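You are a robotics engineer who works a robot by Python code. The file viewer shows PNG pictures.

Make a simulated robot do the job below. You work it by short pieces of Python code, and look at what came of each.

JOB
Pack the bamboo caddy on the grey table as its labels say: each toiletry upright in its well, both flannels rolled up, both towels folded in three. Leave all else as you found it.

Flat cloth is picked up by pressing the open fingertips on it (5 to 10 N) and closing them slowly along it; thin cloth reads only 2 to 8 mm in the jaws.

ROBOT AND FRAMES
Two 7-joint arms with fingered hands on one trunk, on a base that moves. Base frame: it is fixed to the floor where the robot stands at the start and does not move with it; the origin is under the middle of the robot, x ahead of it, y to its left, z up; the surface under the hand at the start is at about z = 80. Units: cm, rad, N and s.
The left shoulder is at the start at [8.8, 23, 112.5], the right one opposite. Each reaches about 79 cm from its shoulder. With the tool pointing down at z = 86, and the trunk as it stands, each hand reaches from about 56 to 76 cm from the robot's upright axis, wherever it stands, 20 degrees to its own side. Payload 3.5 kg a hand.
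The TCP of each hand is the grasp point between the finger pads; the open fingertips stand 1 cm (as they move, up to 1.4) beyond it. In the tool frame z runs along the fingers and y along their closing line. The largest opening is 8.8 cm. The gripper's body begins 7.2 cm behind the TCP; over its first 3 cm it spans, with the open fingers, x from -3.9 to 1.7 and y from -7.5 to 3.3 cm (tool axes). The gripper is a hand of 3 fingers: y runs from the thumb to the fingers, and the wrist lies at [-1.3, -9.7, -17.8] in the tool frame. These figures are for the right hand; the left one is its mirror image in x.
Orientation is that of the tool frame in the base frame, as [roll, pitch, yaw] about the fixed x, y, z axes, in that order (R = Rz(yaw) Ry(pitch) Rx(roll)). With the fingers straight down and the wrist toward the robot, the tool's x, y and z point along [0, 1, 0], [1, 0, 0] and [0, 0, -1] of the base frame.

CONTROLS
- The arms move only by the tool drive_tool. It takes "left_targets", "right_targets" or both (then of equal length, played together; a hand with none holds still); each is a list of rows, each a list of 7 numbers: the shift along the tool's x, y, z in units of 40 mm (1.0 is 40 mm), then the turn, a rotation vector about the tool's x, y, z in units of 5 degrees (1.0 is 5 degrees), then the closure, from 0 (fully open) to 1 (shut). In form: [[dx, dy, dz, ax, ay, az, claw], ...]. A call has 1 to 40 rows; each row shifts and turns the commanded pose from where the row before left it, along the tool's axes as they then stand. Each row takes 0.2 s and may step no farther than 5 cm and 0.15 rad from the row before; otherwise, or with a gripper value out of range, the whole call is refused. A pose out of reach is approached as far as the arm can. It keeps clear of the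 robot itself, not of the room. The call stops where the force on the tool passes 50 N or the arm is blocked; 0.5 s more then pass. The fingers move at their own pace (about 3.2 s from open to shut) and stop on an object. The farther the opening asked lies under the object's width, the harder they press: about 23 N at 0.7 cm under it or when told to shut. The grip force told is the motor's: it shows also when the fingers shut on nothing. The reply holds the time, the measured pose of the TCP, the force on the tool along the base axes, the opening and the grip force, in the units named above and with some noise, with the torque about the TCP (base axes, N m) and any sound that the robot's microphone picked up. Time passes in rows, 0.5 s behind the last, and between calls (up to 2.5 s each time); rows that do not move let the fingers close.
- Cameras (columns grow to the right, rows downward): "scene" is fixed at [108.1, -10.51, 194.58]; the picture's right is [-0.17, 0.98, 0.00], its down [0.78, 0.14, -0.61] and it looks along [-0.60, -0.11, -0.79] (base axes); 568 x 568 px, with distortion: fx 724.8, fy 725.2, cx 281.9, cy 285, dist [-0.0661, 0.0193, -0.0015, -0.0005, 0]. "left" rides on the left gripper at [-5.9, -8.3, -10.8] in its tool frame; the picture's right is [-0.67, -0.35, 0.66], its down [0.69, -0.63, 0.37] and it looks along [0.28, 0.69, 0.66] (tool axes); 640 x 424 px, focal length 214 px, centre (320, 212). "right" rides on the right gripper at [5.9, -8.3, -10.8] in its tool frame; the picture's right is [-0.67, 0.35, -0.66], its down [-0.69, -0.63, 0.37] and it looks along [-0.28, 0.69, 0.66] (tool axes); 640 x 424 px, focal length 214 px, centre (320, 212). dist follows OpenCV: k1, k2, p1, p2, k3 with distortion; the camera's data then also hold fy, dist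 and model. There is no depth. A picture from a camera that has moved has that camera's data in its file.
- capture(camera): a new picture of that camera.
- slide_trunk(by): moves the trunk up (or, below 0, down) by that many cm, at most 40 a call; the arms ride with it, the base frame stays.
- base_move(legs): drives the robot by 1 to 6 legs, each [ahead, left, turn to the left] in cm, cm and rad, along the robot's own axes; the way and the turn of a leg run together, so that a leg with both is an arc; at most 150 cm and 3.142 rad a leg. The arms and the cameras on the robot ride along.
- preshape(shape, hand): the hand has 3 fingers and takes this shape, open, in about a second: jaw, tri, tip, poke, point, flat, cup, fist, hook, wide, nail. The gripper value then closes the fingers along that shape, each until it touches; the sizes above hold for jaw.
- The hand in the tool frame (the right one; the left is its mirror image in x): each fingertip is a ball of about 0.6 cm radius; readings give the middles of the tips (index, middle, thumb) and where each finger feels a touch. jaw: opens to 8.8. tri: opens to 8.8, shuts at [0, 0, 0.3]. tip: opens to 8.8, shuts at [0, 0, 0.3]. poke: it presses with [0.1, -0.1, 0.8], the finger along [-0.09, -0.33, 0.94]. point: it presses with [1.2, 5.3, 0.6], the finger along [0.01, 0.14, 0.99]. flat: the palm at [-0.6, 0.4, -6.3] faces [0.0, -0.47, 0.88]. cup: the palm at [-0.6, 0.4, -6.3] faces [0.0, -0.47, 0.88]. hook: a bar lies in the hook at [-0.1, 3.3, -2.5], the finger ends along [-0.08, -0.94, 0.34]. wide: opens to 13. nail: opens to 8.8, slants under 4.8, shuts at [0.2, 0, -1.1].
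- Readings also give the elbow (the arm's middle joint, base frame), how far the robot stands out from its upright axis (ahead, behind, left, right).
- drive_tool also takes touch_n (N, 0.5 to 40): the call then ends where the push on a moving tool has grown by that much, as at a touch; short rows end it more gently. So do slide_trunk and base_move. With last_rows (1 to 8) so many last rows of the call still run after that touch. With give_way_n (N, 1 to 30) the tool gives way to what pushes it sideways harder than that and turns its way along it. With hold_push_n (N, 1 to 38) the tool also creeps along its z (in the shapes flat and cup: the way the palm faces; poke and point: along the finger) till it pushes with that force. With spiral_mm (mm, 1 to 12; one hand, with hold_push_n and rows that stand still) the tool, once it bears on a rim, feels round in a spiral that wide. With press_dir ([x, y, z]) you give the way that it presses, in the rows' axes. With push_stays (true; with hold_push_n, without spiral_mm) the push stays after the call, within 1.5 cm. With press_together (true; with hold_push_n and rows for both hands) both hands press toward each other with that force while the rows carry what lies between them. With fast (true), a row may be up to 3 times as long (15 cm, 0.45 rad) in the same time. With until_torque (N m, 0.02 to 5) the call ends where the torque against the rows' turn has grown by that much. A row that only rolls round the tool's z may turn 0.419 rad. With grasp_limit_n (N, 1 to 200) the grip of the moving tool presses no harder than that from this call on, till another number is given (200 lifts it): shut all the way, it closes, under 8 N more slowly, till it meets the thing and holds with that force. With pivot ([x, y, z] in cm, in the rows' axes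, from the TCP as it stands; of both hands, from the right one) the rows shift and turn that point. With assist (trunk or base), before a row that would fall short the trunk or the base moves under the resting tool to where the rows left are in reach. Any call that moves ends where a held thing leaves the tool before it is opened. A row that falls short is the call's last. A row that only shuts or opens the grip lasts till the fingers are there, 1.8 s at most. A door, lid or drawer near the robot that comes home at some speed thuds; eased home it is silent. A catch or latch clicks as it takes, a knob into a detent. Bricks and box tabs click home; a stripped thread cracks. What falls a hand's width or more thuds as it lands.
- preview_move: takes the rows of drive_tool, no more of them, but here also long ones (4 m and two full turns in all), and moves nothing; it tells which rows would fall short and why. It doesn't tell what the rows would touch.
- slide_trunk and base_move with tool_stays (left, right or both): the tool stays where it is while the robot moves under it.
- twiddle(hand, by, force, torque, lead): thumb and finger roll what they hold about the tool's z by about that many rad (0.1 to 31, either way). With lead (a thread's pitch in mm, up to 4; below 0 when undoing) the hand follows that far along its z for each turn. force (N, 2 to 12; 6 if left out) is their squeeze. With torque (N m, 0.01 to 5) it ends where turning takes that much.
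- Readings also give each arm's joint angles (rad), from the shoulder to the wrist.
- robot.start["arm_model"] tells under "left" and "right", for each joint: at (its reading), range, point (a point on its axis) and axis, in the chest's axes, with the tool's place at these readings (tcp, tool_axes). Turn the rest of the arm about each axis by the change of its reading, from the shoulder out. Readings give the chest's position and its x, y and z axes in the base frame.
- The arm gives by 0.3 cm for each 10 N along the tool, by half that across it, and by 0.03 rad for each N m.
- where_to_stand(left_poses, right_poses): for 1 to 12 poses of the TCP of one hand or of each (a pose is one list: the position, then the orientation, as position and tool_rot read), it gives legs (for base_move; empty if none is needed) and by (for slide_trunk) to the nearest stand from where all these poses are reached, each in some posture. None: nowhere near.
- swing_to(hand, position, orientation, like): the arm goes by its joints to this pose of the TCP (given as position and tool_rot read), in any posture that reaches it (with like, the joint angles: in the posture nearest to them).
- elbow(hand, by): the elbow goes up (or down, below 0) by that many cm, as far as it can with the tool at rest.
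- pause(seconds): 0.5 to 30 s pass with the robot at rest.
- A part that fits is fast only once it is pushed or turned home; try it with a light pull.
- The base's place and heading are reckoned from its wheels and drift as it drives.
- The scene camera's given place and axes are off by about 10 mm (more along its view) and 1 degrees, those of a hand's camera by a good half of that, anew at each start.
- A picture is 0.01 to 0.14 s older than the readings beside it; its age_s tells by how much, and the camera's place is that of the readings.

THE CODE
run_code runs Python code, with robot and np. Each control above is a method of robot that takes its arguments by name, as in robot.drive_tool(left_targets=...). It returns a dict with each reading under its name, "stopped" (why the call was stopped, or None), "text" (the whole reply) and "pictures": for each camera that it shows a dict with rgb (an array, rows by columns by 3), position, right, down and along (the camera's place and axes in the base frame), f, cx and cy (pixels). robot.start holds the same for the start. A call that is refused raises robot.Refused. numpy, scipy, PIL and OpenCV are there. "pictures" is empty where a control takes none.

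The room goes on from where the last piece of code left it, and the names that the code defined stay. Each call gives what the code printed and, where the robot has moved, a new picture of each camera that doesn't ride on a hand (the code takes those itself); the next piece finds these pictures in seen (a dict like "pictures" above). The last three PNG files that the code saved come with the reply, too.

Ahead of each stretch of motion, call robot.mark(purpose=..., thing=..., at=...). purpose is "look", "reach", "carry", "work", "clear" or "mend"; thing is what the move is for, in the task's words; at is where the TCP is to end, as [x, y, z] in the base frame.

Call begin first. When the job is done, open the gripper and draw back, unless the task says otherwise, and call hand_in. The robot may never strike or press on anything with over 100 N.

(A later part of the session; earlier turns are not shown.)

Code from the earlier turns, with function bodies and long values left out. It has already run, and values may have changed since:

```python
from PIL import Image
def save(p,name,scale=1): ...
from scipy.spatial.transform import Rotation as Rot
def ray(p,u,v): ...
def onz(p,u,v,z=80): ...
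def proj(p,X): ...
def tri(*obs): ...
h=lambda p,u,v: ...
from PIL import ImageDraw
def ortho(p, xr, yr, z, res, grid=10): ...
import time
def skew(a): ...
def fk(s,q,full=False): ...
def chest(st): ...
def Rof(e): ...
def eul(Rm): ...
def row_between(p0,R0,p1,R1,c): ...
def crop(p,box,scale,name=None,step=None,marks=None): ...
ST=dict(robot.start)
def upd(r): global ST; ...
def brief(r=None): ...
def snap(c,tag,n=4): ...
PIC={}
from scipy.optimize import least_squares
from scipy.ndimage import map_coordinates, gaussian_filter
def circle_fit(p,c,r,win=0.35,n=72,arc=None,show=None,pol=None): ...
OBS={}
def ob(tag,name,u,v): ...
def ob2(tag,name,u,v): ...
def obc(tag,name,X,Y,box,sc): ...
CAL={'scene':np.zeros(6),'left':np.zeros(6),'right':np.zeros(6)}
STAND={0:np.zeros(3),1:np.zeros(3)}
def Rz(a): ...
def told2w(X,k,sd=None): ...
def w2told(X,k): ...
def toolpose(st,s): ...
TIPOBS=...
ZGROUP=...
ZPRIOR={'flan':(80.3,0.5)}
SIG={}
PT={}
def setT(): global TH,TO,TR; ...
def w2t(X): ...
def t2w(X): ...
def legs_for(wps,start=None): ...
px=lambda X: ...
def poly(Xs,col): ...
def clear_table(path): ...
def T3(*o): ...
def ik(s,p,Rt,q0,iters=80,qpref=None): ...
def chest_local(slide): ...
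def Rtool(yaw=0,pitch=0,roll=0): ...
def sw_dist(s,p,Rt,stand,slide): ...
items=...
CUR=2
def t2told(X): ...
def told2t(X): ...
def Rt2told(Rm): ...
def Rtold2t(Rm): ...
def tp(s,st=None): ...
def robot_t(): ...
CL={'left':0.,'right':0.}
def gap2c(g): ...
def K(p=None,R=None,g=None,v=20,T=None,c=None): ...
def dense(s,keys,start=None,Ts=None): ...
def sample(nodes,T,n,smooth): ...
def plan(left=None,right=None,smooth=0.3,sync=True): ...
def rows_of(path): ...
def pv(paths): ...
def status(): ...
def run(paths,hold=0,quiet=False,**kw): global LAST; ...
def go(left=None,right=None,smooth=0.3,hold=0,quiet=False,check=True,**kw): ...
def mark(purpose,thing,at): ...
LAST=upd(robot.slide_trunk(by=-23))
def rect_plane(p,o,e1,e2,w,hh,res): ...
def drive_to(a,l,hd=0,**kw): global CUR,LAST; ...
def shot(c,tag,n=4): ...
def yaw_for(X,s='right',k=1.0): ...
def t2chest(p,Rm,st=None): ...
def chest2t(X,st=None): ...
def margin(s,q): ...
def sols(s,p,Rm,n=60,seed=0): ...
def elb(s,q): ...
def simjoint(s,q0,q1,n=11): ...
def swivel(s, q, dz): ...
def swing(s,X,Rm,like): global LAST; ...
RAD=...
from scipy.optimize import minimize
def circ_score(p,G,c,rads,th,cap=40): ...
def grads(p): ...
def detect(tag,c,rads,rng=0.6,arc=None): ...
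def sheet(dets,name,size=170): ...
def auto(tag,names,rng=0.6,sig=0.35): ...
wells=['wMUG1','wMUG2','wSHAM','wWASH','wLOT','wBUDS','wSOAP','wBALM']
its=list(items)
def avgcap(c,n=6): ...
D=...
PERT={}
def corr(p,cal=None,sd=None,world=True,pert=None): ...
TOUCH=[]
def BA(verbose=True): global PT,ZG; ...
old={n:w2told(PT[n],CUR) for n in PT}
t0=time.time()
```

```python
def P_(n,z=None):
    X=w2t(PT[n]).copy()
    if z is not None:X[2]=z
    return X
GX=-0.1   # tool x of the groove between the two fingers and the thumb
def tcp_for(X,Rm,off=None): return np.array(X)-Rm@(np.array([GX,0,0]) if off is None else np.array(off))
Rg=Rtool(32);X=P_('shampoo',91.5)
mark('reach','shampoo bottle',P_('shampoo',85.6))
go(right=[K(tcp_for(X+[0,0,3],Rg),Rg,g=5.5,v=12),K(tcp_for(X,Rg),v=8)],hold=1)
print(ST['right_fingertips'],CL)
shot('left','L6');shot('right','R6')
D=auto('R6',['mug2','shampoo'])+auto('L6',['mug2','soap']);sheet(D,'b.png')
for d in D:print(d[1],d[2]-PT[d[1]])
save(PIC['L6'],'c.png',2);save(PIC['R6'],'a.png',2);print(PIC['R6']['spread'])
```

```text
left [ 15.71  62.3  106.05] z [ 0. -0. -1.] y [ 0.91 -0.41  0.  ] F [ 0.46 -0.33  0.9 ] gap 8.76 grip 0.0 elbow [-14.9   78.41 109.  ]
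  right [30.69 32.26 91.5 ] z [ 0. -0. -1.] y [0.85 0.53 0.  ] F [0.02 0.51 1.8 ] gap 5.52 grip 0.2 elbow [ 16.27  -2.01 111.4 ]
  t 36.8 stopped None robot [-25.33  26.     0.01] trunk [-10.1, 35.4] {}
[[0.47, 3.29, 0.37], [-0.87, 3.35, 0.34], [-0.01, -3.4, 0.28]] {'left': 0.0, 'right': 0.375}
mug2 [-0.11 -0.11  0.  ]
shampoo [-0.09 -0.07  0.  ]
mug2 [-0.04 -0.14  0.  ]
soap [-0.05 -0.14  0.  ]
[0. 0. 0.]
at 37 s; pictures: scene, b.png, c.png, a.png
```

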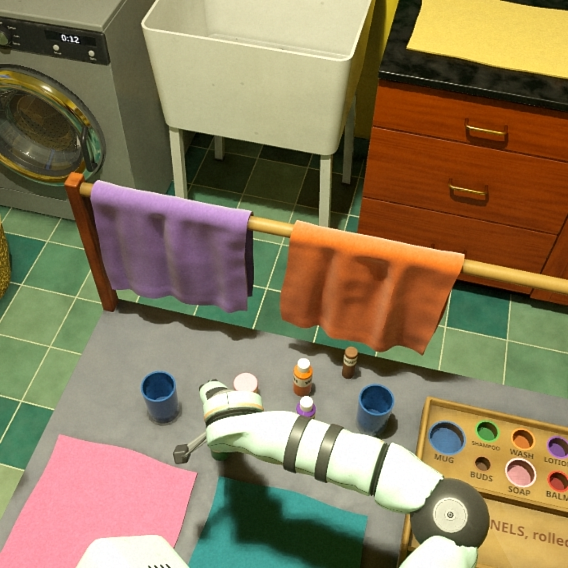

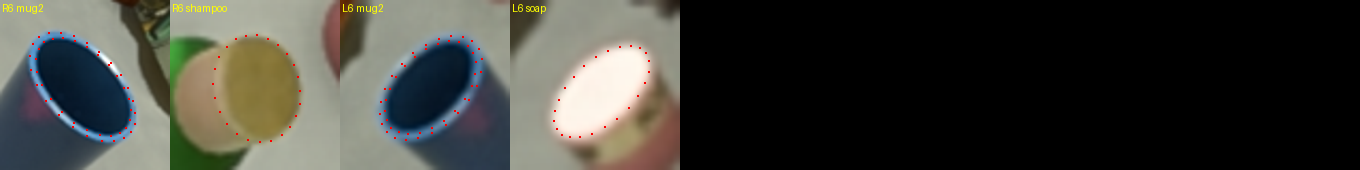

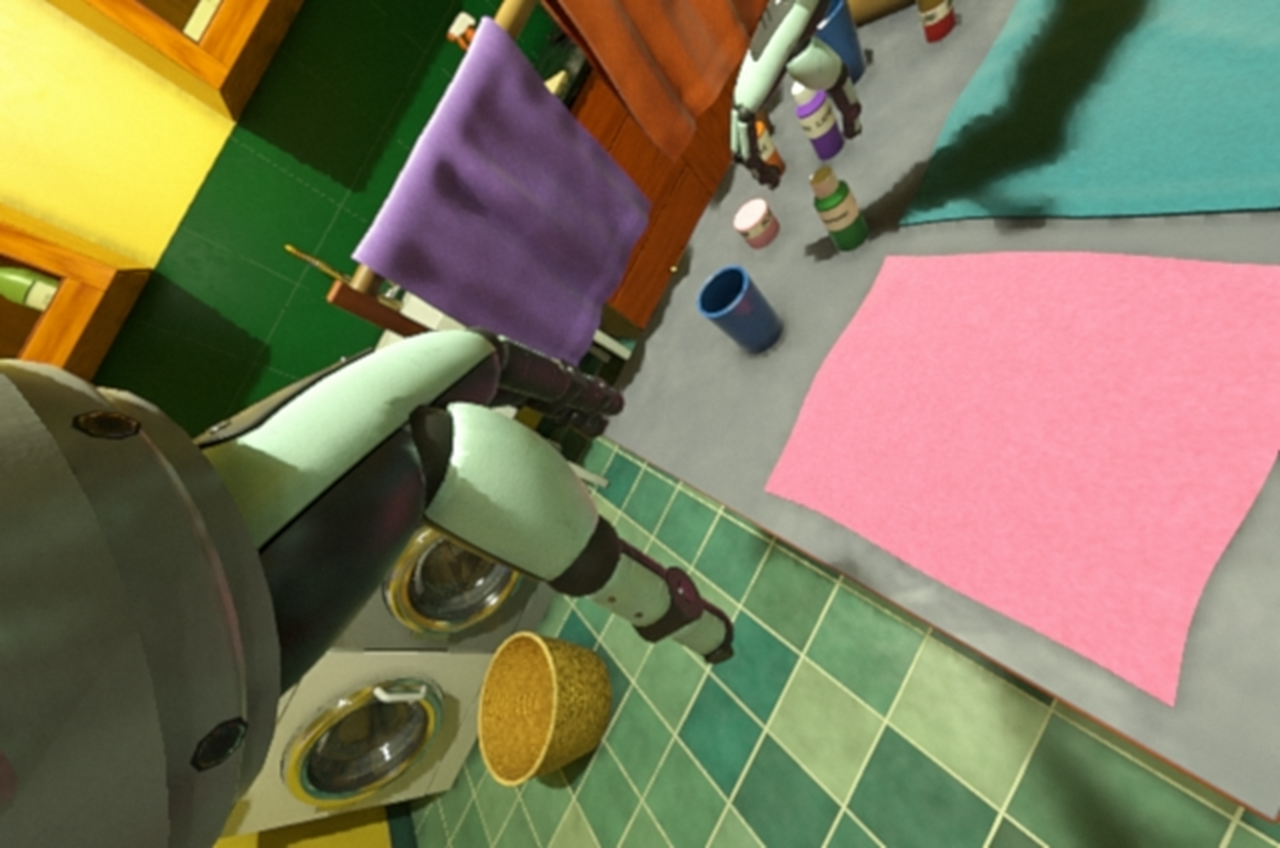

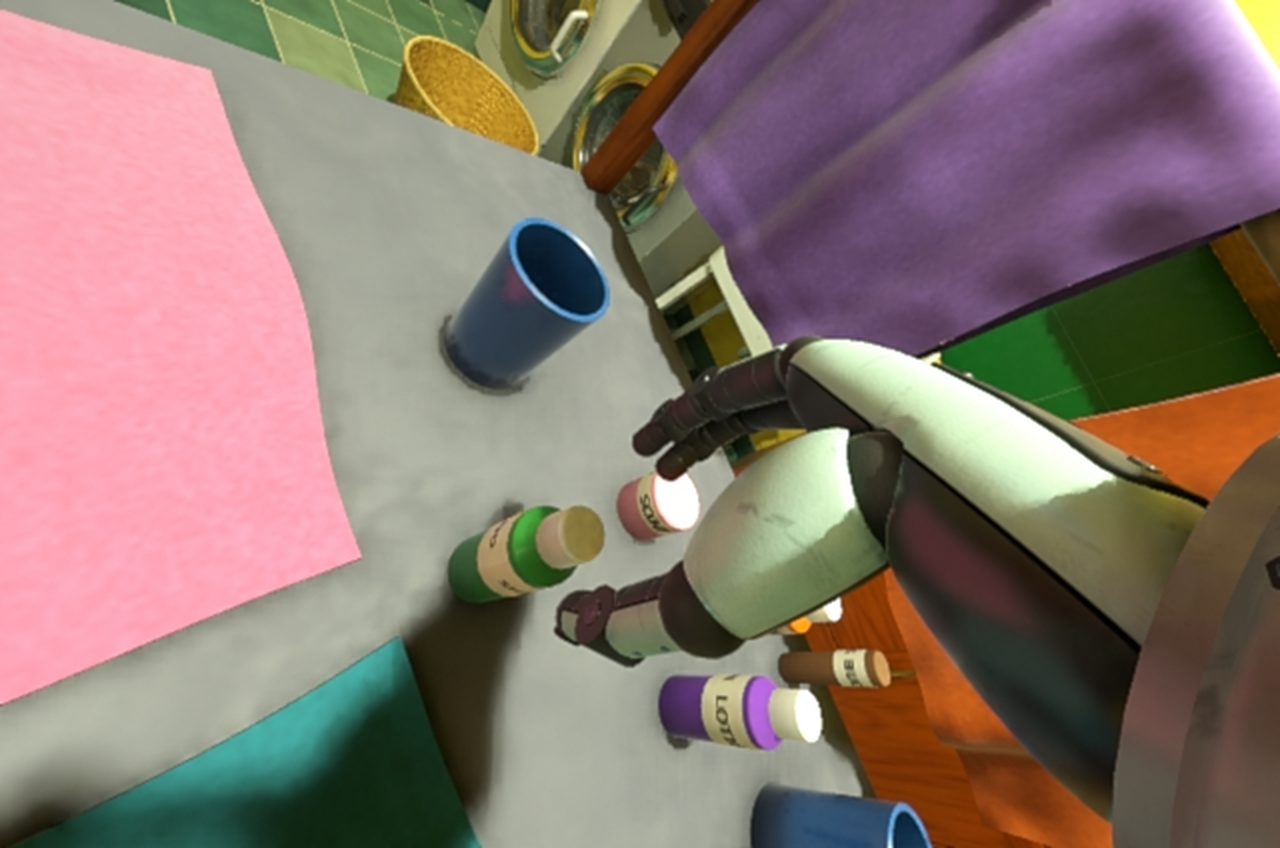

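```python
def circ3(c,r,n=48,Rm=np.eye(3)):
    th=np.linspace(0,2*np.pi,n,endpoint=False);return np.array(c)+np.stack([r*np.cos(th),r*np.sin(th),0*th],1)@Rm.T
def sphere_outline(q,c,r,n=24):
    d=c-q['position'];d/=np.linalg.norm(d);a=np.cross(d,[0.3,0.2,1]);a/=np.linalg.norm(a);return circ3(c,r,n,np.stack([a,np.cross(d,a),d],1))
def tips_w(p,s):
    tp_,tR=toolpose(p['st'],s);return told2w(tp_+np.array(p['st'][s+'_fingertips'])@tR.T,p['stand'])
def overlay(tag,pts,box,sc,name=None):
    q=corr(PIC[tag]);return crop(q,box,sc,name,10 if sc>3 else 20,proj(q,np.vstack(pts)))
q=corr(PIC['R6']);c=PT['shampoo']
pts=[sphere_outline(q,t,0.6) for t in tips_w(PIC['R6'],'right')]+[circ3([c[0],c[1],z],r,32) for z,r in[(c[2],1.0),(87.4,1.0),(86.6,1.5),(80.3,1.5)]]
c=PT['lotion'];pts+=[circ3([c[0],c[1],z],r,32) for z,r in[(c[2],1.0),(87.4,1.0),(86.6,1.5),(80.3,1.5)]]
c=PT['soap'];pts+=[circ3([c[0],c[1],z],r,32) for z,r in[(c[2],2.0),(80.3,2.0)]]
c=PT['buds'];pts+=[circ3([c[0],c[1],z],r,24) for z,r in[(c[2],1.0),(80.3,1.0)]]
overlay('R6',pts,(210,190,460,390),5,'a.png')
c=PT['mug2'];overlay('R6',[circ3([c[0],c[1],z],r,48) for z,r in[(c[2],2.85),(80.3,2.6)]],(205,95,320,210),7,'b.png')
```

```text
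at 37 s; pictures: a.png, b.png
```

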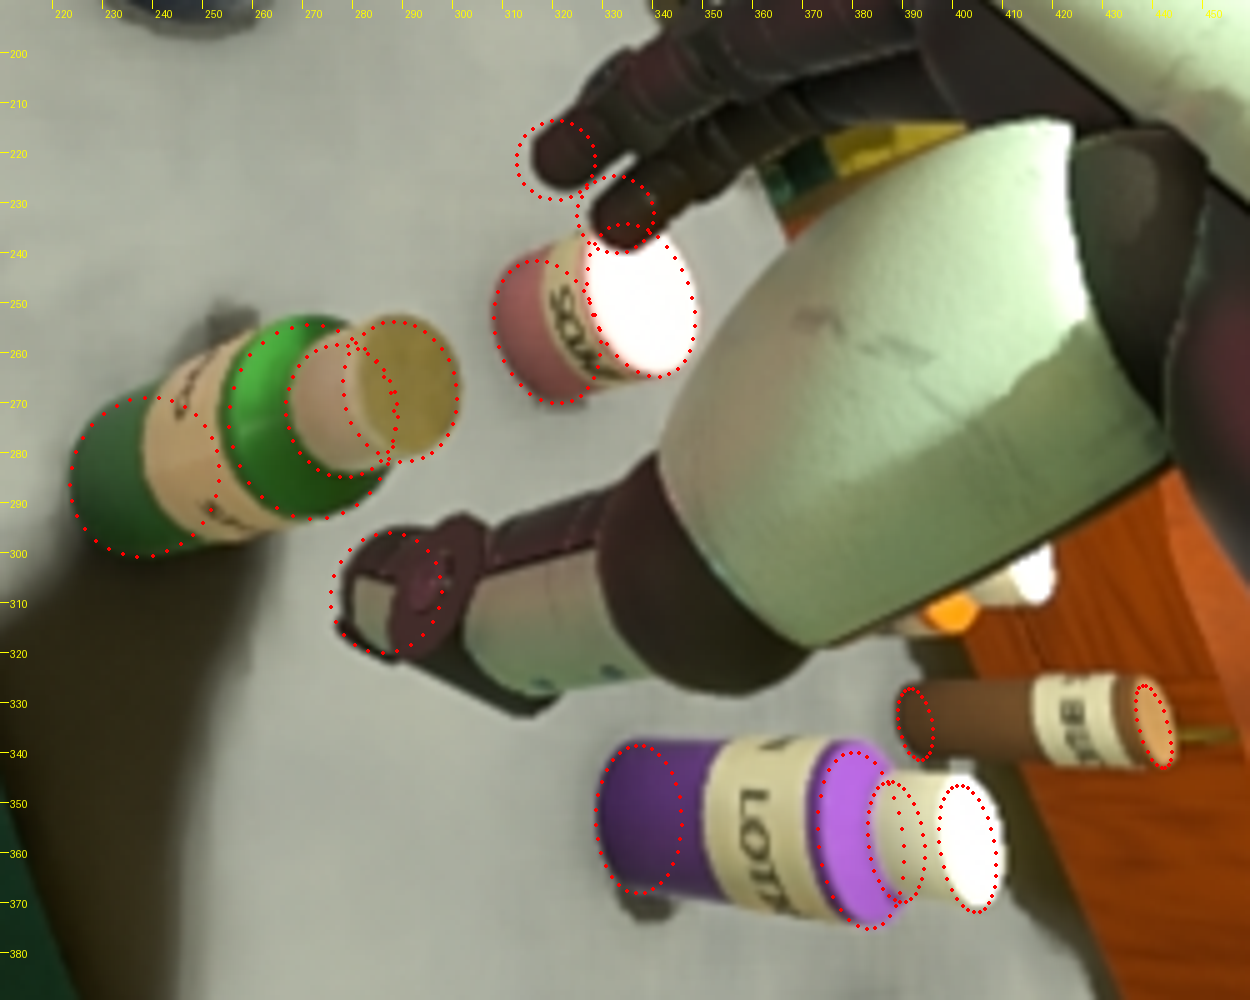

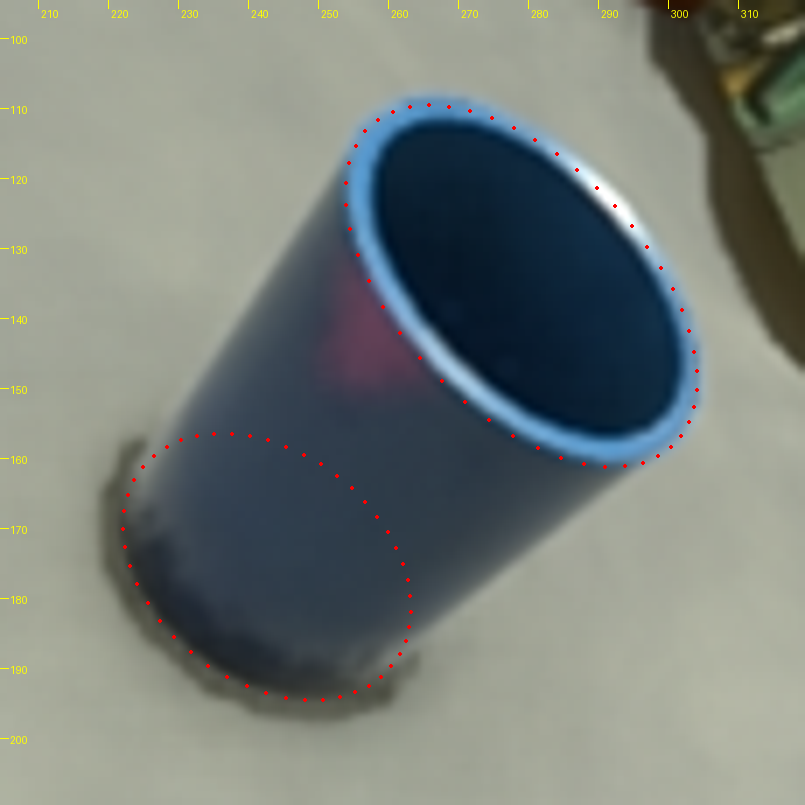

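```python
TIPOBS+=[('R6','right',0,322.3,220.7,0.7),('R6','right',1,334.3,232.8,0.7),('L6','right',0,383.5,88.5,2),('L6','right',2,425.5,65,2)]
OBS[('R6','shampoo')]=(291.0,266.6);SIG[('R6','shampoo')]=0.6
for n,uv in[('lotion',(403.3,358.3)),('buds',(440.8,334.6))]:OBS[('R6',n)]=uv
BA(False);print(CAL['right'][:3],np.degrees(CAL['right'][3:]),ZG)
X=P_('shampoo',85.9);print(X)
mark('reach','shampoo bottle',X)
go(right=[K(tcp_for(X,Rg),Rg,g=4.6,v=8)],quiet=True)
def grip(s='right',lim=12,n=1,c=1.0):
    global LAST
    LAST=upd(robot.drive_tool(**{s+'_targets':[[0,0,0,0,0,0,c]]*n},grasp_limit_n=lim));CL[s]=c
grip();print(LAST['text']);status()
shot('right','R7');crop(PIC['R7'],(210,190,460,390),5,'a.png',10)
```

```text
[-0.16 -0.34  0.8 ] [-0.2   1.01 -0.03] {'flan': np.float64(80.3816340948651), 'deck': np.float64(82.78836626657846), 'rim': np.float64(84.30929177172273), 'bott': np.float64(88.90151753474002), 'mug': np.float64(88.502035774886), 'post': np.float64(114.02110099464154)}
[30.68 32.14 85.9 ]
t: 40.1
left_position: [64.51, -53.61, 106.05]
left_tool_rot: [3.138, 0.002, -2.164]
left_force: [-0.2, 0.2, 0.9]
left_mean force: [-0.3, 0.29, 0.86]
left_wrist_torque: [-0.06, -0.13, 0.04]
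left_finger_gap: 8.76
left_gripper_force: 0.1
left_shape: jaw
left_fingertips: [[-0.53, 4.88, 0.19], [0.91, 4.99, 0.3], [0.1, -4.95, 0.13]]
left_joint angles: [2.4, 2.143, -1.4, 2.096, 2.546, -1.716, 0.654]
left_elbow: [92.0, -74.6, 109.0]
right_position: [54.9, -21.52, 85.91]
right_tool_rot: [3.138, -0.002, -1.182]
right_force: [1.2, -1.2, 1.0]
right_mean force: [1.11, -1.21, 1.08]
right_wrist_torque: [0.12, -0.02, 0.03]
right_finger_gap: 2.44
right_gripper_force: 11.8
right_shape: jaw
right_fingertips: [[0.53, 1.81, 0.47], [-0.85, 1.69, 0.32], [-0.01, -1.95, 0.2]]
right_touch: [[0.39, 1.42, 0.4], [-0.8, 1.41, 0.37], [-0.12, -1.6, 0.19]]
right_joint angles: [2.033, 0.707, -1.48, 1.77, 1.515, -1.239, 1.473]
right_elbow: [73.8, 10.1, 108.1]
right joints allow a turn about the tool's z of: [1.396, -2.269]
trunk travel left (down, up): [-10.1, 35.4]
robot x, y, heading: [111.04, -24.67, 2.983]
stands out: [61.0, 26.0, 60.0, 34.0]
chest position: [103.99, -23.51, 101.05]
chest axes: [[-0.9335, 0.1515, -0.3251], [-0.1597, -0.9872, -0.0014], [-0.3211, 0.0506, 0.9457]]
  left [ 15.75  62.26 106.05] z [ 0. -0. -1.] y [ 0.91 -0.41  0.  ] F [ 0.23 -0.16  0.9 ] gap 8.76 grip 0.1 elbow [-14.85  78.37 109.  ]
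  right [30.58 32.22 85.91] z [ 0.  0. -1.] y [0.85 0.53 0.  ] F [-1.38  0.98  1.  ] gap 2.44 grip 11.8 elbow [ 17.22  -2.11 108.1 ]
  t 40.1 stopped None robot [-25.3   25.96   0.01] trunk [-10.1, 35.4] {'left_mean force': [-0.3, 0.29, 0.86], 'right_mean force': [1.11, -1.21, 1.08], 'right_touch': [[0.39, 1.42, 0.4], [-0.8, 1.41, 0.37], [-0.12, -1.6, 0.19]]}
at 40 s; pictures: scene, a.png
```

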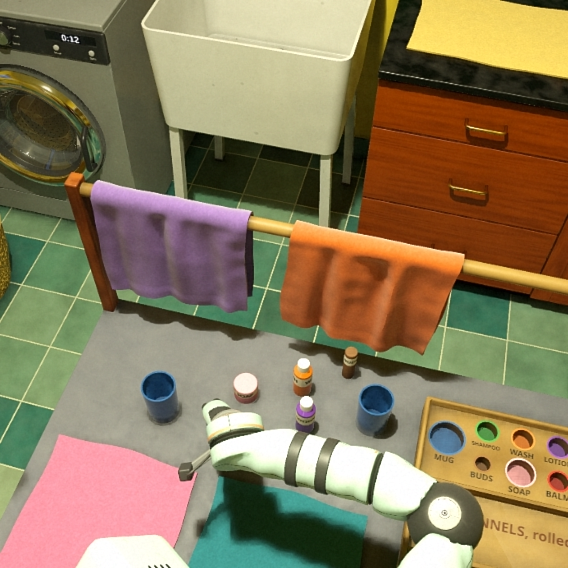

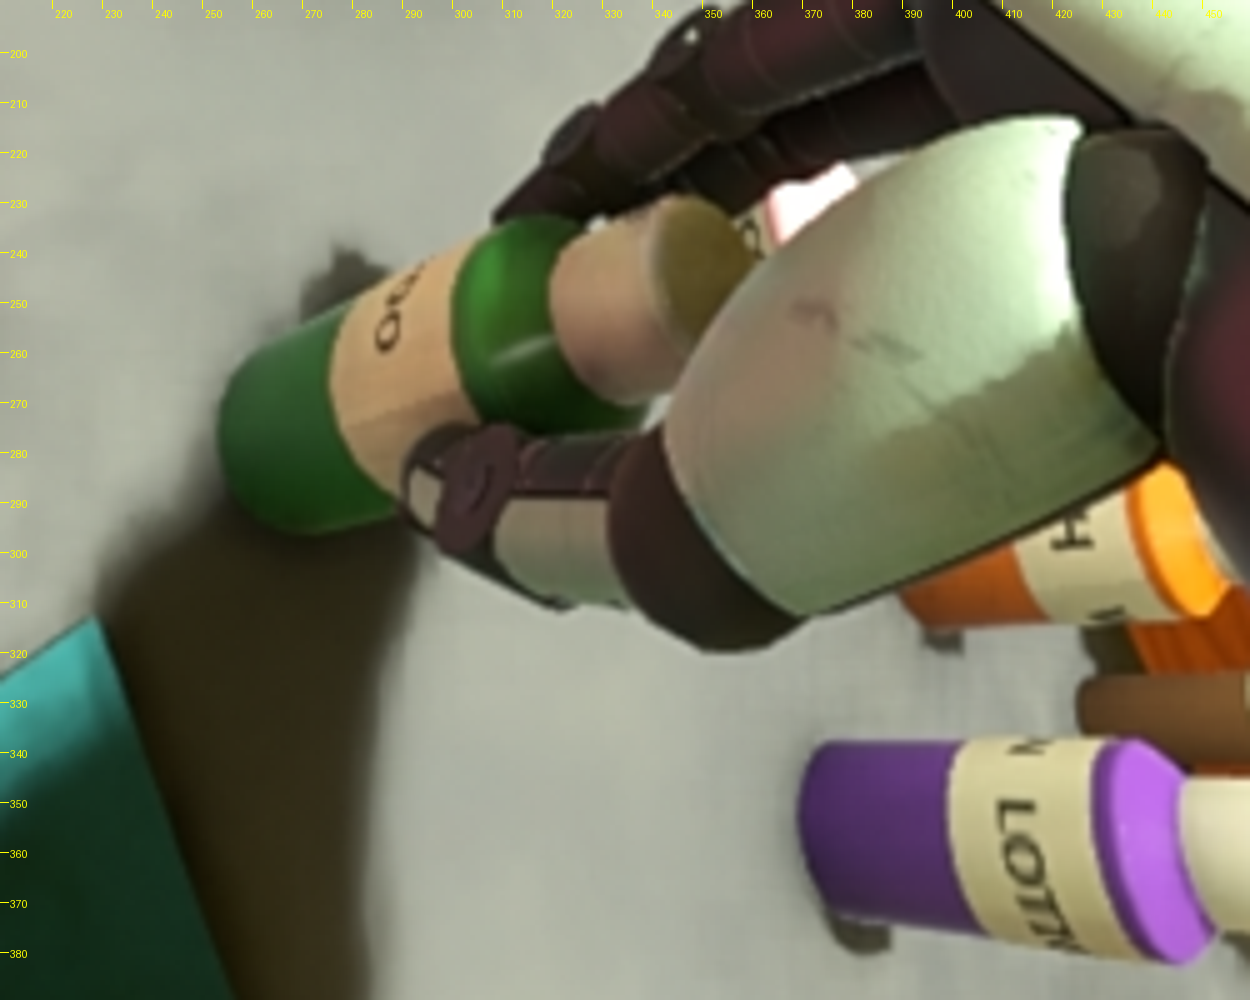

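```python
def circum(T):
    T=np.array(T)[:,:2];A=2*(T[1:]-T[0]);b=(T[1:]**2).sum(1)-(T[0]**2).sum();c=np.linalg.solve(A,b);return c,np.linalg.norm(T[0]-c)
c,r_=circum(LAST['right_touch']);print(c,r_)
ZT=80.25
HELD=dict(name='shampoo',off=np.array([c[0],c[1],tp('right')[0][2]-ZT]))  # bottom centre in the tool frame
def carry(well,yaw=None,zb=84.3,zhigh=90.5,via=(),Rw=None):
    p,Rm=tp('right');off=HELD['off'];W=P_(well);Rw=Rtool(yaw_for(W) if yaw is None else yaw) if Rw is None else Rw
    b0=p+Rm@off;W0=np.r_[W[:2],zb];d=(W-b0)[:2];d/=np.linalg.norm(d)
    ks=[K(np.r_[b0[:2],zhigh-2]-Rm@off,Rm,v=14),K(np.r_[b0[:2]+2*d,zhigh]-Rm@off,Rm,v=18)]+[K(np.array(v)-Rr@off,Rr,v=22) for v,Rr in via]+[K(np.r_[W[:2]-2*d,zhigh]-Rw@off,Rw,v=22),K(np.r_[W[:2],zhigh-2]-Rw@off,Rw,v=14),K(W0-Rw@off,Rw,v=9)]
    mark('carry',HELD['name'],W0-Rw@off)
    go(right=ks,smooth=0.4,hold=1);print(ST['right_fingertips'],ST['right_joint angles'])
carry('wSHAM')
shot('right','R8');shot('scene','S8');save(PIC['R8'],'a.png',2)
```

```text
[-0.19 -0.03] 1.5670527981207956
  left [ 15.75  62.16 106.08] z [ 0. -0. -1.] y [ 0.91 -0.41  0.  ] F [ 0.3  -0.56  0.9 ] gap 8.76 grip 0.0 elbow [-14.85  78.37 108.8 ]
  right [ 44.74 -10.41  90.  ] z [-0. -0. -1.] y [ 0.98 -0.21 -0.  ] F [-0.31  0.05  0.5 ] gap 2.35 grip 12.1 elbow [  7.64 -19.25 108.7 ]
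  t 44.9 stopped None robot [-25.3   25.96   0.01] trunk [-10.1, 35.4] {'right_touch': [[0.4, 1.42, 0.4], [-0.75, 1.41, 0.36], [0.01, -1.65, 0.27]]}
[[0.53, 1.81, 0.47], [-0.85, 1.69, 0.32], [-0.01, -1.94, 0.24]] [1.915, 1.363, -1.524, 1.401, 1.719, -1.218, 1.129]
at 45 s; pictures: scene, a.png
```

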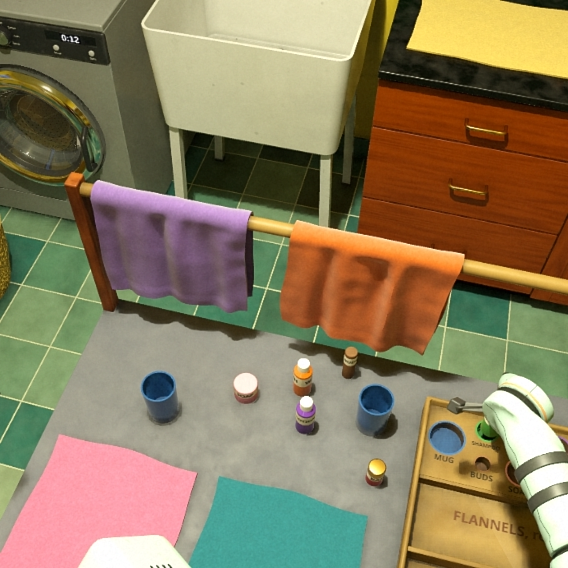

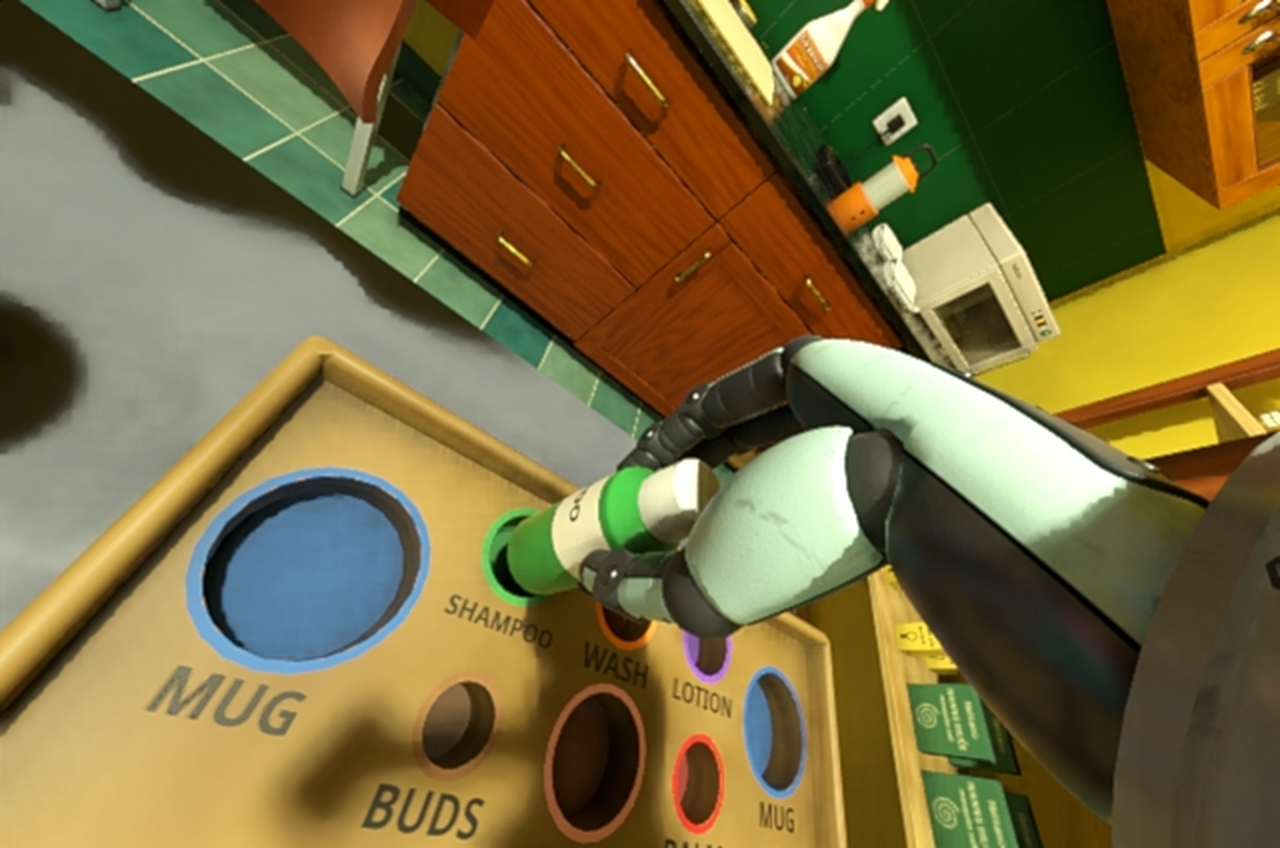

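```python
D=auto('R8',['wMUG1','wBUDS','wSOAP','wBALM','wMUG2'],0.4,0.5)
for d in D:print(d[1],(d[2]-PT[d[1]])@TR)
q=corr(PIC['R8'])
for n,rs in[('wMUG1',(2.8,3.2)),('wBUDS',(1.25,1.6)),('wSOAP',(2.25,2.6)),('wBALM',(1.55,1.9))]:
    for r0 in rs:
        o=circle_fit(q,PT[n],r0,0.2);print(n,(o[0]-PT[n])@TR,'r %.3f res %.3f'%o[1:3])
old={n:w2told(PT[n],CUR) for n in PT};BA(False);print(CAL['right'][:3],np.degrees(CAL['right'][3:]),ZG,PERT['R8'])
for n in wells+its:print(n,w2t(PT[n]),'moved',Rtold2t(w2told(PT[n],CUR)-old[n]))
def held_w(p,off):
    tp_,tR=toolpose(p['st'],'right');return told2w(tp_+tR@off,p['stand'])
b=held_w(PIC['R8'],HELD['off']);W=PT['wSHAM']
overlay('R8',[circ3(b,1.55),circ3(b+[0,0,6.4],1.55),circ3(W,1.72),circ3(W,2.08)],(230,215,370,315),9,'a.png')
```

```text
wMUG1 [ 0.29 -0.1   0.  ]
wBUDS [ 0.21 -0.17  0.  ]
wSOAP [ 0.26 -0.32  0.  ]
wBALM [ 0.2 -0.4  0. ]
wMUG2 [ 0.31 -0.38  0.  ]
wMUG1 [ 0.14 -0.04  0.  ] r 3.011 res 0.032
wMUG1 [0.04 0.18 0.  ] r 3.199 res 0.053
wBUDS [ 0.21 -0.18  0.  ] r 1.243 res 0.006
wBUDS [ 0.03 -0.13  0.  ] r 1.399 res 0.029
wSOAP [ 0.19 -0.13  0.  ] r 2.401 res 0.036
wSOAP [ 0.17 -0.15  0.  ] r 2.401 res 0.033
wBALM [ 0.16 -0.19  0.  ] r 1.653 res 0.037
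wBALM [-0.09 -0.04  0.  ] r 1.896 res 0.047
[-0.18 -0.29  0.82] [-0.09  1.09 -0.06] {'flan': np.float64(80.38393245200564), 'deck': np.float64(82.83075655932386), 'rim': np.float64(84.31999362725108), 'bott': np.float64(88.91655866058838), 'mug': np.float64(88.51062691546674), 'post': np.float64(114.00531571014078)} [-0.13  0.06 -0.   -0.   -0.    0.  ]
wMUG1 [41.56 -4.11 82.82] moved [ 0.15 -0.04  0.04]
wMUG2 [ 41.62 -29.12  82.82] moved [ 0.2  -0.04  0.04]
wSHAM [ 44.49 -10.63  82.83] moved [ 0.15 -0.04  0.04]
wWASH [ 44.47 -16.61  82.83] moved [ 0.16 -0.04  0.04]
wLOT [ 44.5  -22.6   82.83] moved [ 0.17 -0.04  0.04]
wBUDS [ 38.41 -10.43  82.85] moved [ 0.13 -0.04  0.04]
wSOAP [ 38.4  -16.64  82.83] moved [ 0.17 -0.07  0.04]
wBALM [ 38.45 -22.84  82.84] moved [ 0.15 -0.06  0.05]
buds [51.05 14.53 87.72] moved [ 0.11 -0.    0.04]
soap [42.43 31.06 83.88] moved [ 0.07 -0.01  0.02]
balm [32.65  6.34 84.77] moved [ 0.11 -0.04  0.  ]
wash [45.92 21.79 88.92] moved [ 0.09 -0.01  0.02]
lotion [39.   19.63 88.91] moved [ 0.09 -0.02  0.02]
shampoo [30.62 32.13 88.92] moved [ 0.05 -0.02  0.01]
mug1 [42.62  8.65 88.52] moved [ 0.11 -0.02  0.01]
mug2 [35.65 43.95 88.5 ] moved [ 0.05 -0.01  0.01]
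at 45 s; pictures: a.png
```

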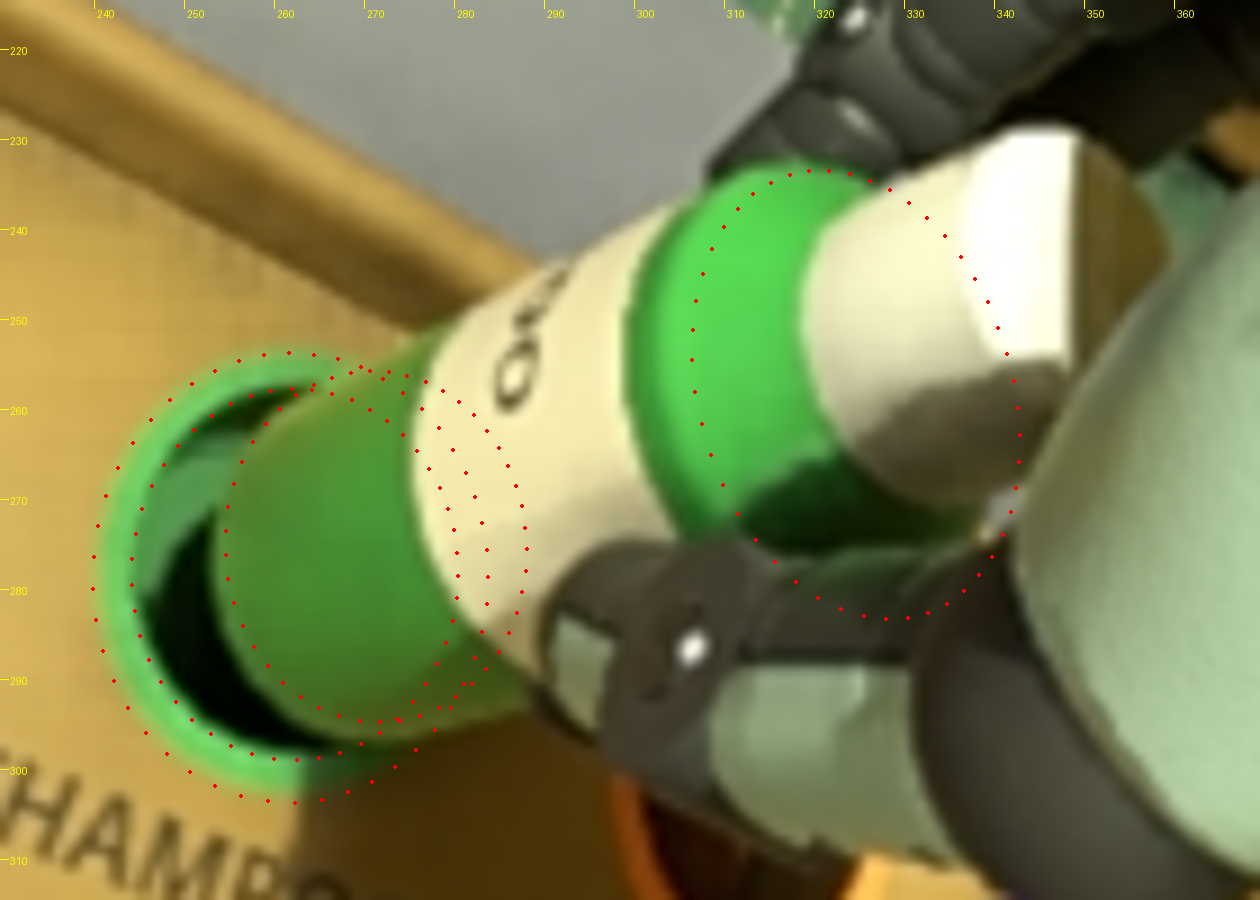

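```python
def top(tag,ar,lr,z,res=0.03,name=None,grid=2,pts=None,q=None):
    q=q or corr(PIC[tag]);im=rect_plane(q,[ar[1],lr[1],z],[0,-1,0],[-1,0,0],lr[1]-lr[0],ar[1]-ar[0],res);d=ImageDraw.Draw(im,'RGBA')
    if grid:
        for a in np.arange(np.ceil(ar[0]/grid)*grid,ar[1],grid): y=(ar[1]-a)/res;d.line([(0,y),(im.width,y)],fill=(255,255,255,45));d.text((1,y),'%g'%a,fill=(255,255,0,255))
        for l in np.arange(np.ceil(lr[0]/grid)*grid,lr[1],grid): x=(lr[1]-l)/res;d.line([(x,0),(x,im.height)],fill=(255,255,255,45));d.text((x+1,1),'%g'%l,fill=(255,255,0,255))
    if pts is not None:
        for X in np.vstack(pts): x=(lr[1]-X[1])/res;y=(ar[1]-X[0])/res;d.ellipse([x-1,y-1,x+1,y+1],fill=(255,0,0,255))
    if name: im.save(name)
    return im
RAD.update(wMUG1=[2.9,3.28],wMUG2=[2.9,3.28])
top('R8',(34,49),(-33,1),82.83,0.025,'a.png',2,[circ3(P_(w),r) for w in wells for r in RAD[w]])
top('R1',(34,49),(-33,1),82.83,0.025,'b.png',2,[circ3(P_(w),r) for w in wells for r in RAD[w]])
top('S0',(34,49),(-33,1),82.83,0.025,'c.png',2,[circ3(P_(w),r) for w in wells for r in RAD[w]]);
```

```text
at 45 s; pictures: a.png, b.png, c.png
```

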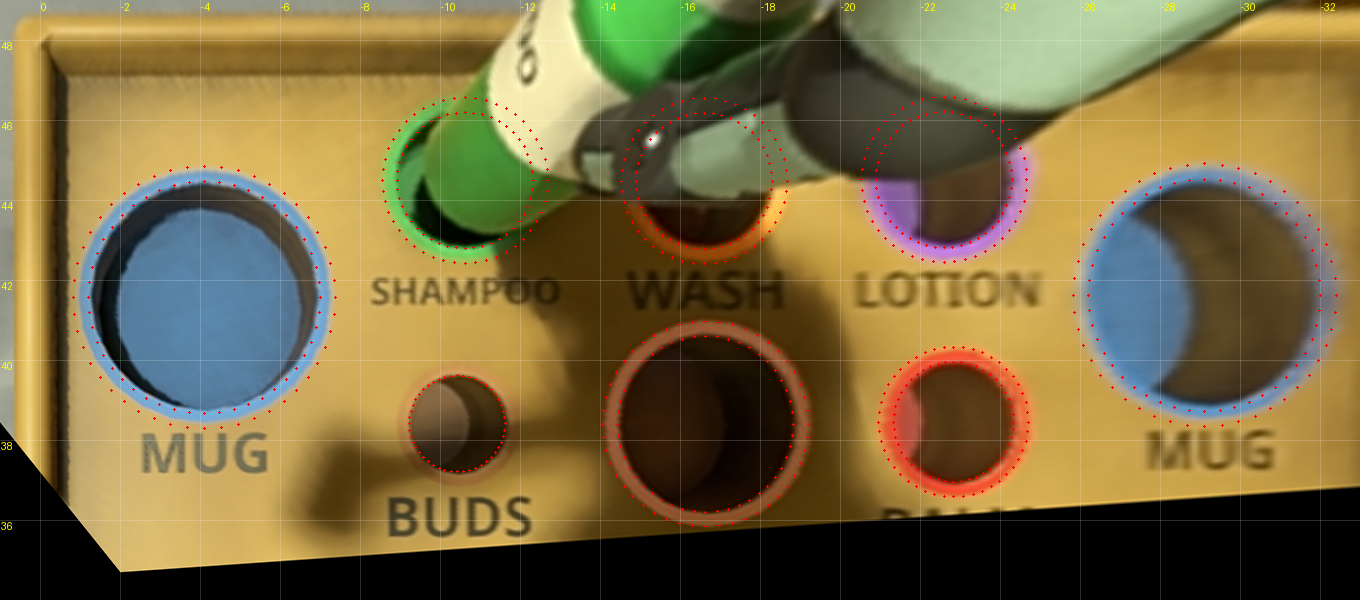

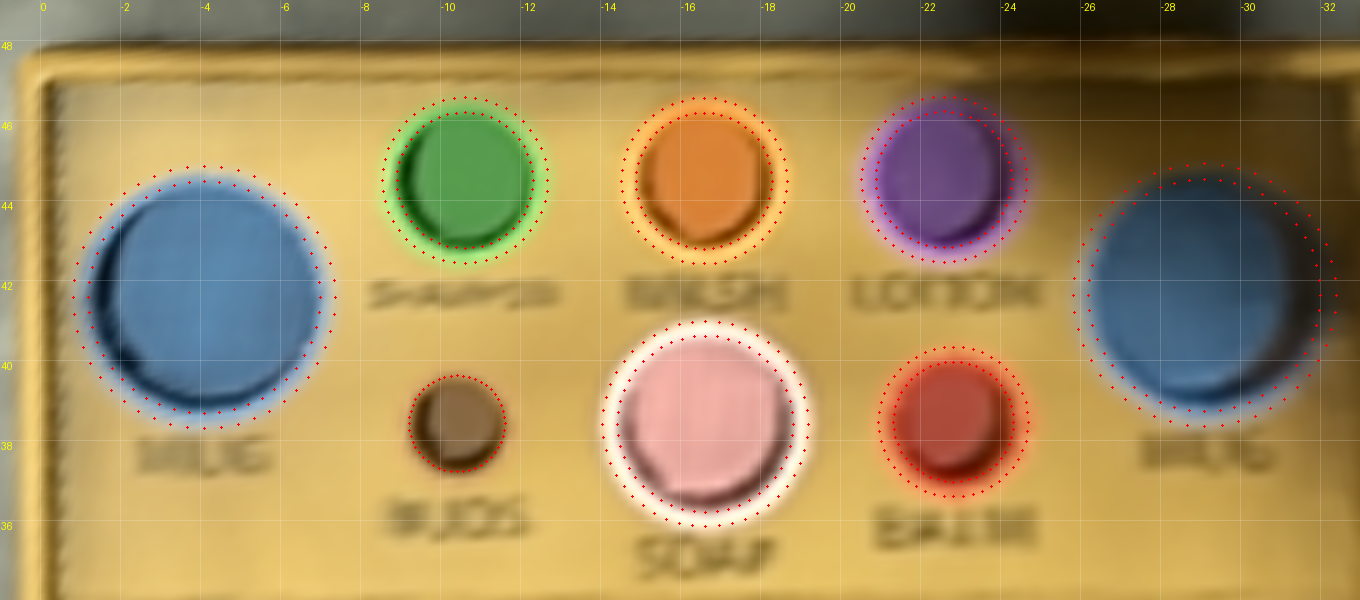

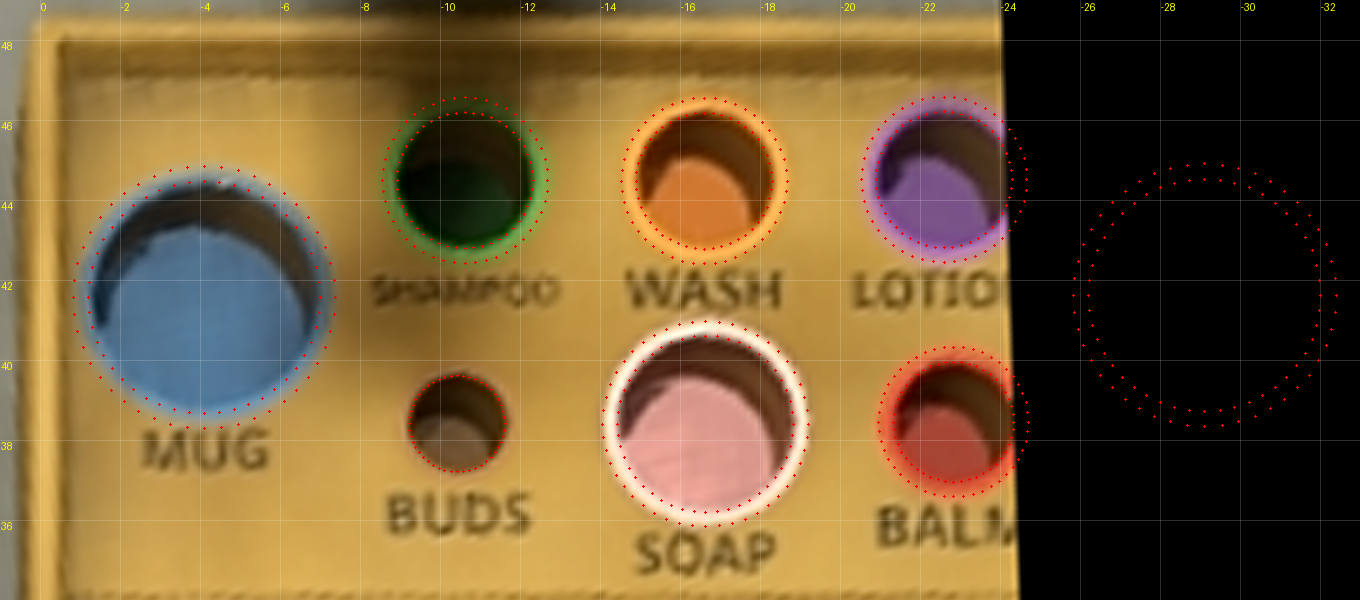

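```python
RAD.update(wMUG1=[2.8,3.15],wMUG2=[2.8,3.15],wSHAM=[1.72,2.06],wWASH=[1.72,2.06],wLOT=[1.72,2.06],wBUDS=[1.23],wSOAP=[2.24,2.56],wBALM=[1.53,1.86])
def edge_pts(p,uv,nrm,w=3.5):
    img=np.asarray(p['rgb']).astype(float);s=np.linspace(-w,w,int(w*10)+1)
    Q=uv[:,None,:]+s[None,:,None]*nrm[:,None,:]
    col=np.stack([map_coordinates(img[...,k],[Q[...,1].ravel(),Q[...,0].ravel()],order=3,mode='nearest') for k in range(3)],-1).reshape(len(uv),len(s),3)
    g=np.linalg.norm(np.gradient(gaussian_filter(col,(0,2,0),mode='nearest'),axis=1),axis=2);k=g.argmax(1)
    ok=(k>1)&(k<len(s)-2)&(g.max(1)>1.0);return Q[np.arange(len(uv)),k][ok]
def arc_fit(tag,c,r,span=(-80,80),fix_r=None,w=3.5,toward=True):
    """edge of a horizontal circle on the side that faces the camera"""
    q=corr(PIC[tag]);c=np.array(c,float)
    for it in range(2):
        a0=np.arctan2(*(q['position']-c)[1::-1])+(0 if toward else np.pi);th=a0+np.radians(np.linspace(*span,40))
        f=lambda rr:proj(q,c+np.stack([rr*np.cos(th),rr*np.sin(th),0*th],1))
        uv=f(r);t=np.gradient(uv,axis=0);nr=np.stack([t[:,1],-t[:,0]],1);nr/=np.linalg.norm(nr,axis=1)[:,None]
        E=edge_pts(q,uv,nr,w if it==0 else 2);Xe=np.array([onz(q,u,v,c[2])[:2] for u,v in E])
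        s=least_squares(lambda x:np.r_[np.hypot(*(Xe-x[:2]).T)-x[2],0 if fix_r is None else 30*(x[2]-fix_r)],[c[0],c[1],r],loss='cauchy',f_scale=.03);c[:2]=s.x[:2];r=s.x[2]
    return c,r,np.median(np.abs(s.fun)),E
for tag in('R7','R8'):
    b=held_w(PIC[tag],HELD['off'])
    for fr in(None,1.5,1.55):
        c,r_,res,E=arc_fit(tag,b,1.55,fix_r=fr);print(tag,fr,'foot',w2t(c),'r %.3f res %.3f'%(r_,res),'model',w2t(b))
print('stood at',P_('shampoo'))
c,r_,res,E2=arc_fit('R8',PT['wSHAM'],1.72,(-70,70),1.72,2);print('well',w2t(c),r_,res,P_('wSHAM'))
c,r_,res,E3=arc_fit('R8',PT['wSHAM'],2.06,(-90,70),None,2);print('well outer',w2t(c),r_,res)
for n in('shampoo',):
    c,r_,res,_=arc_fit('R6',np.r_[PT[n][:2],80.25],1.55);print('R6 foot',w2t(c),r_,res)
print('cam',w2t(corr(PIC['R8'])['position']),tp('right')[0])
crop(PIC['R8'],(230,240,310,315),12,'a.png',10,np.vstack([E,E2,E3]));
```

```text
R7 None foot [30.53 32.01 80.25] r 1.572 res 0.001 model [30.55 32.08 80.25]
R7 1.5 foot [30.52 32.01 80.25] r 1.564 res 0.004 model [30.55 32.08 80.25]
R7 1.55 foot [30.5  32.02 80.25] r 1.550 res 0.014 model [30.55 32.08 80.25]
R8 None foot [ 44.35 -10.57  84.34] r 1.592 res 0.013 model [ 44.49 -10.6   84.34]
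R8 1.5 foot [ 44.34 -10.57  84.34] r 1.584 res 0.013 model [ 44.49 -10.6   84.34]
R8 1.55 foot [ 44.31 -10.54  84.34] r 1.550 res 0.013 model [ 44.49 -10.6   84.34]
stood at [30.62 32.13 88.92]
well [ 44.55 -10.61  82.83] 1.720000764890296 0.0013740884777098117 [ 44.49 -10.63  82.83]
well outer [ 44.54 -10.63  82.83] 2.024980478214949 0.0019515223392447822
R6 foot [30.63 32.14 80.25] 1.568338261195897 0.0018548208172746161
cam [ 38.4   -2.93 100.19] [ 44.59 -10.4   90.  ]
at 45 s; pictures: a.png
```

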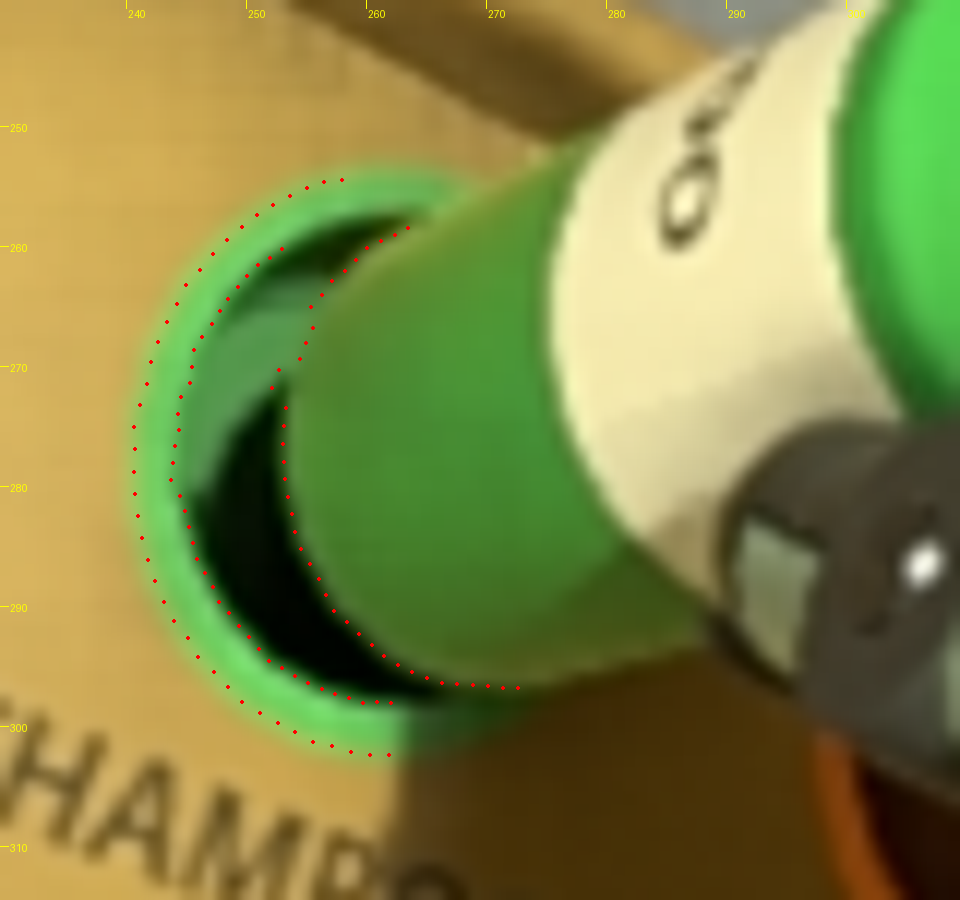

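```python
ZF=80.55
def insert(d,extra=0.35,touch=6):
    p,Rm=tp('right');zb=(p+Rm@HELD['off'])[2];p1=p+[d[0],d[1],-(zb-83.5)];p2=p1+[0,0,-(83.5-ZF)-extra]
    mark('carry',HELD['name'],p2)
    r=go(right=[K(p1,v=3),K(p2,v=2.5)],smooth=0.1,touch_n=touch)
    p,Rm=tp('right');print('foot z',(p+Rm@HELD['off'])[2]);return r
insert([0.18,-0.05])
shot('right','R9',2);crop(PIC['R9'],(210,190,460,390),4,'a.png',10);
```

```text
left [ 15.67  62.21 106.06] z [ 0. -0. -1.] y [ 0.91 -0.41  0.  ] F [-0.02 -0.51  0.7 ] gap 8.76 grip 0.1 elbow [-14.92  78.43 108.8 ]
  right [ 44.78 -10.41  86.71] z [-0. -0. -1.] y [ 0.98 -0.22 -0.  ] F [0.36 0.87 1.4 ] gap 2.35 grip 11.7 elbow [  7.82 -19.36 107.4 ]
  t 47.2 stopped stopped in row 9 (right hand): the force on the tool changed by as much as was asked; the commanded pose now lies on the row's line, as far along as the tool got robot [-25.42  26.03   0.01] trunk [-10.1, 35.4] {'right_touch': [[0.38, 1.46, 0.4], [-0.85, 1.43, 0.26], [-0.14, -1.55, 0.29]]}
foot z 81.051195810988
at 47 s; pictures: scene, a.png
```

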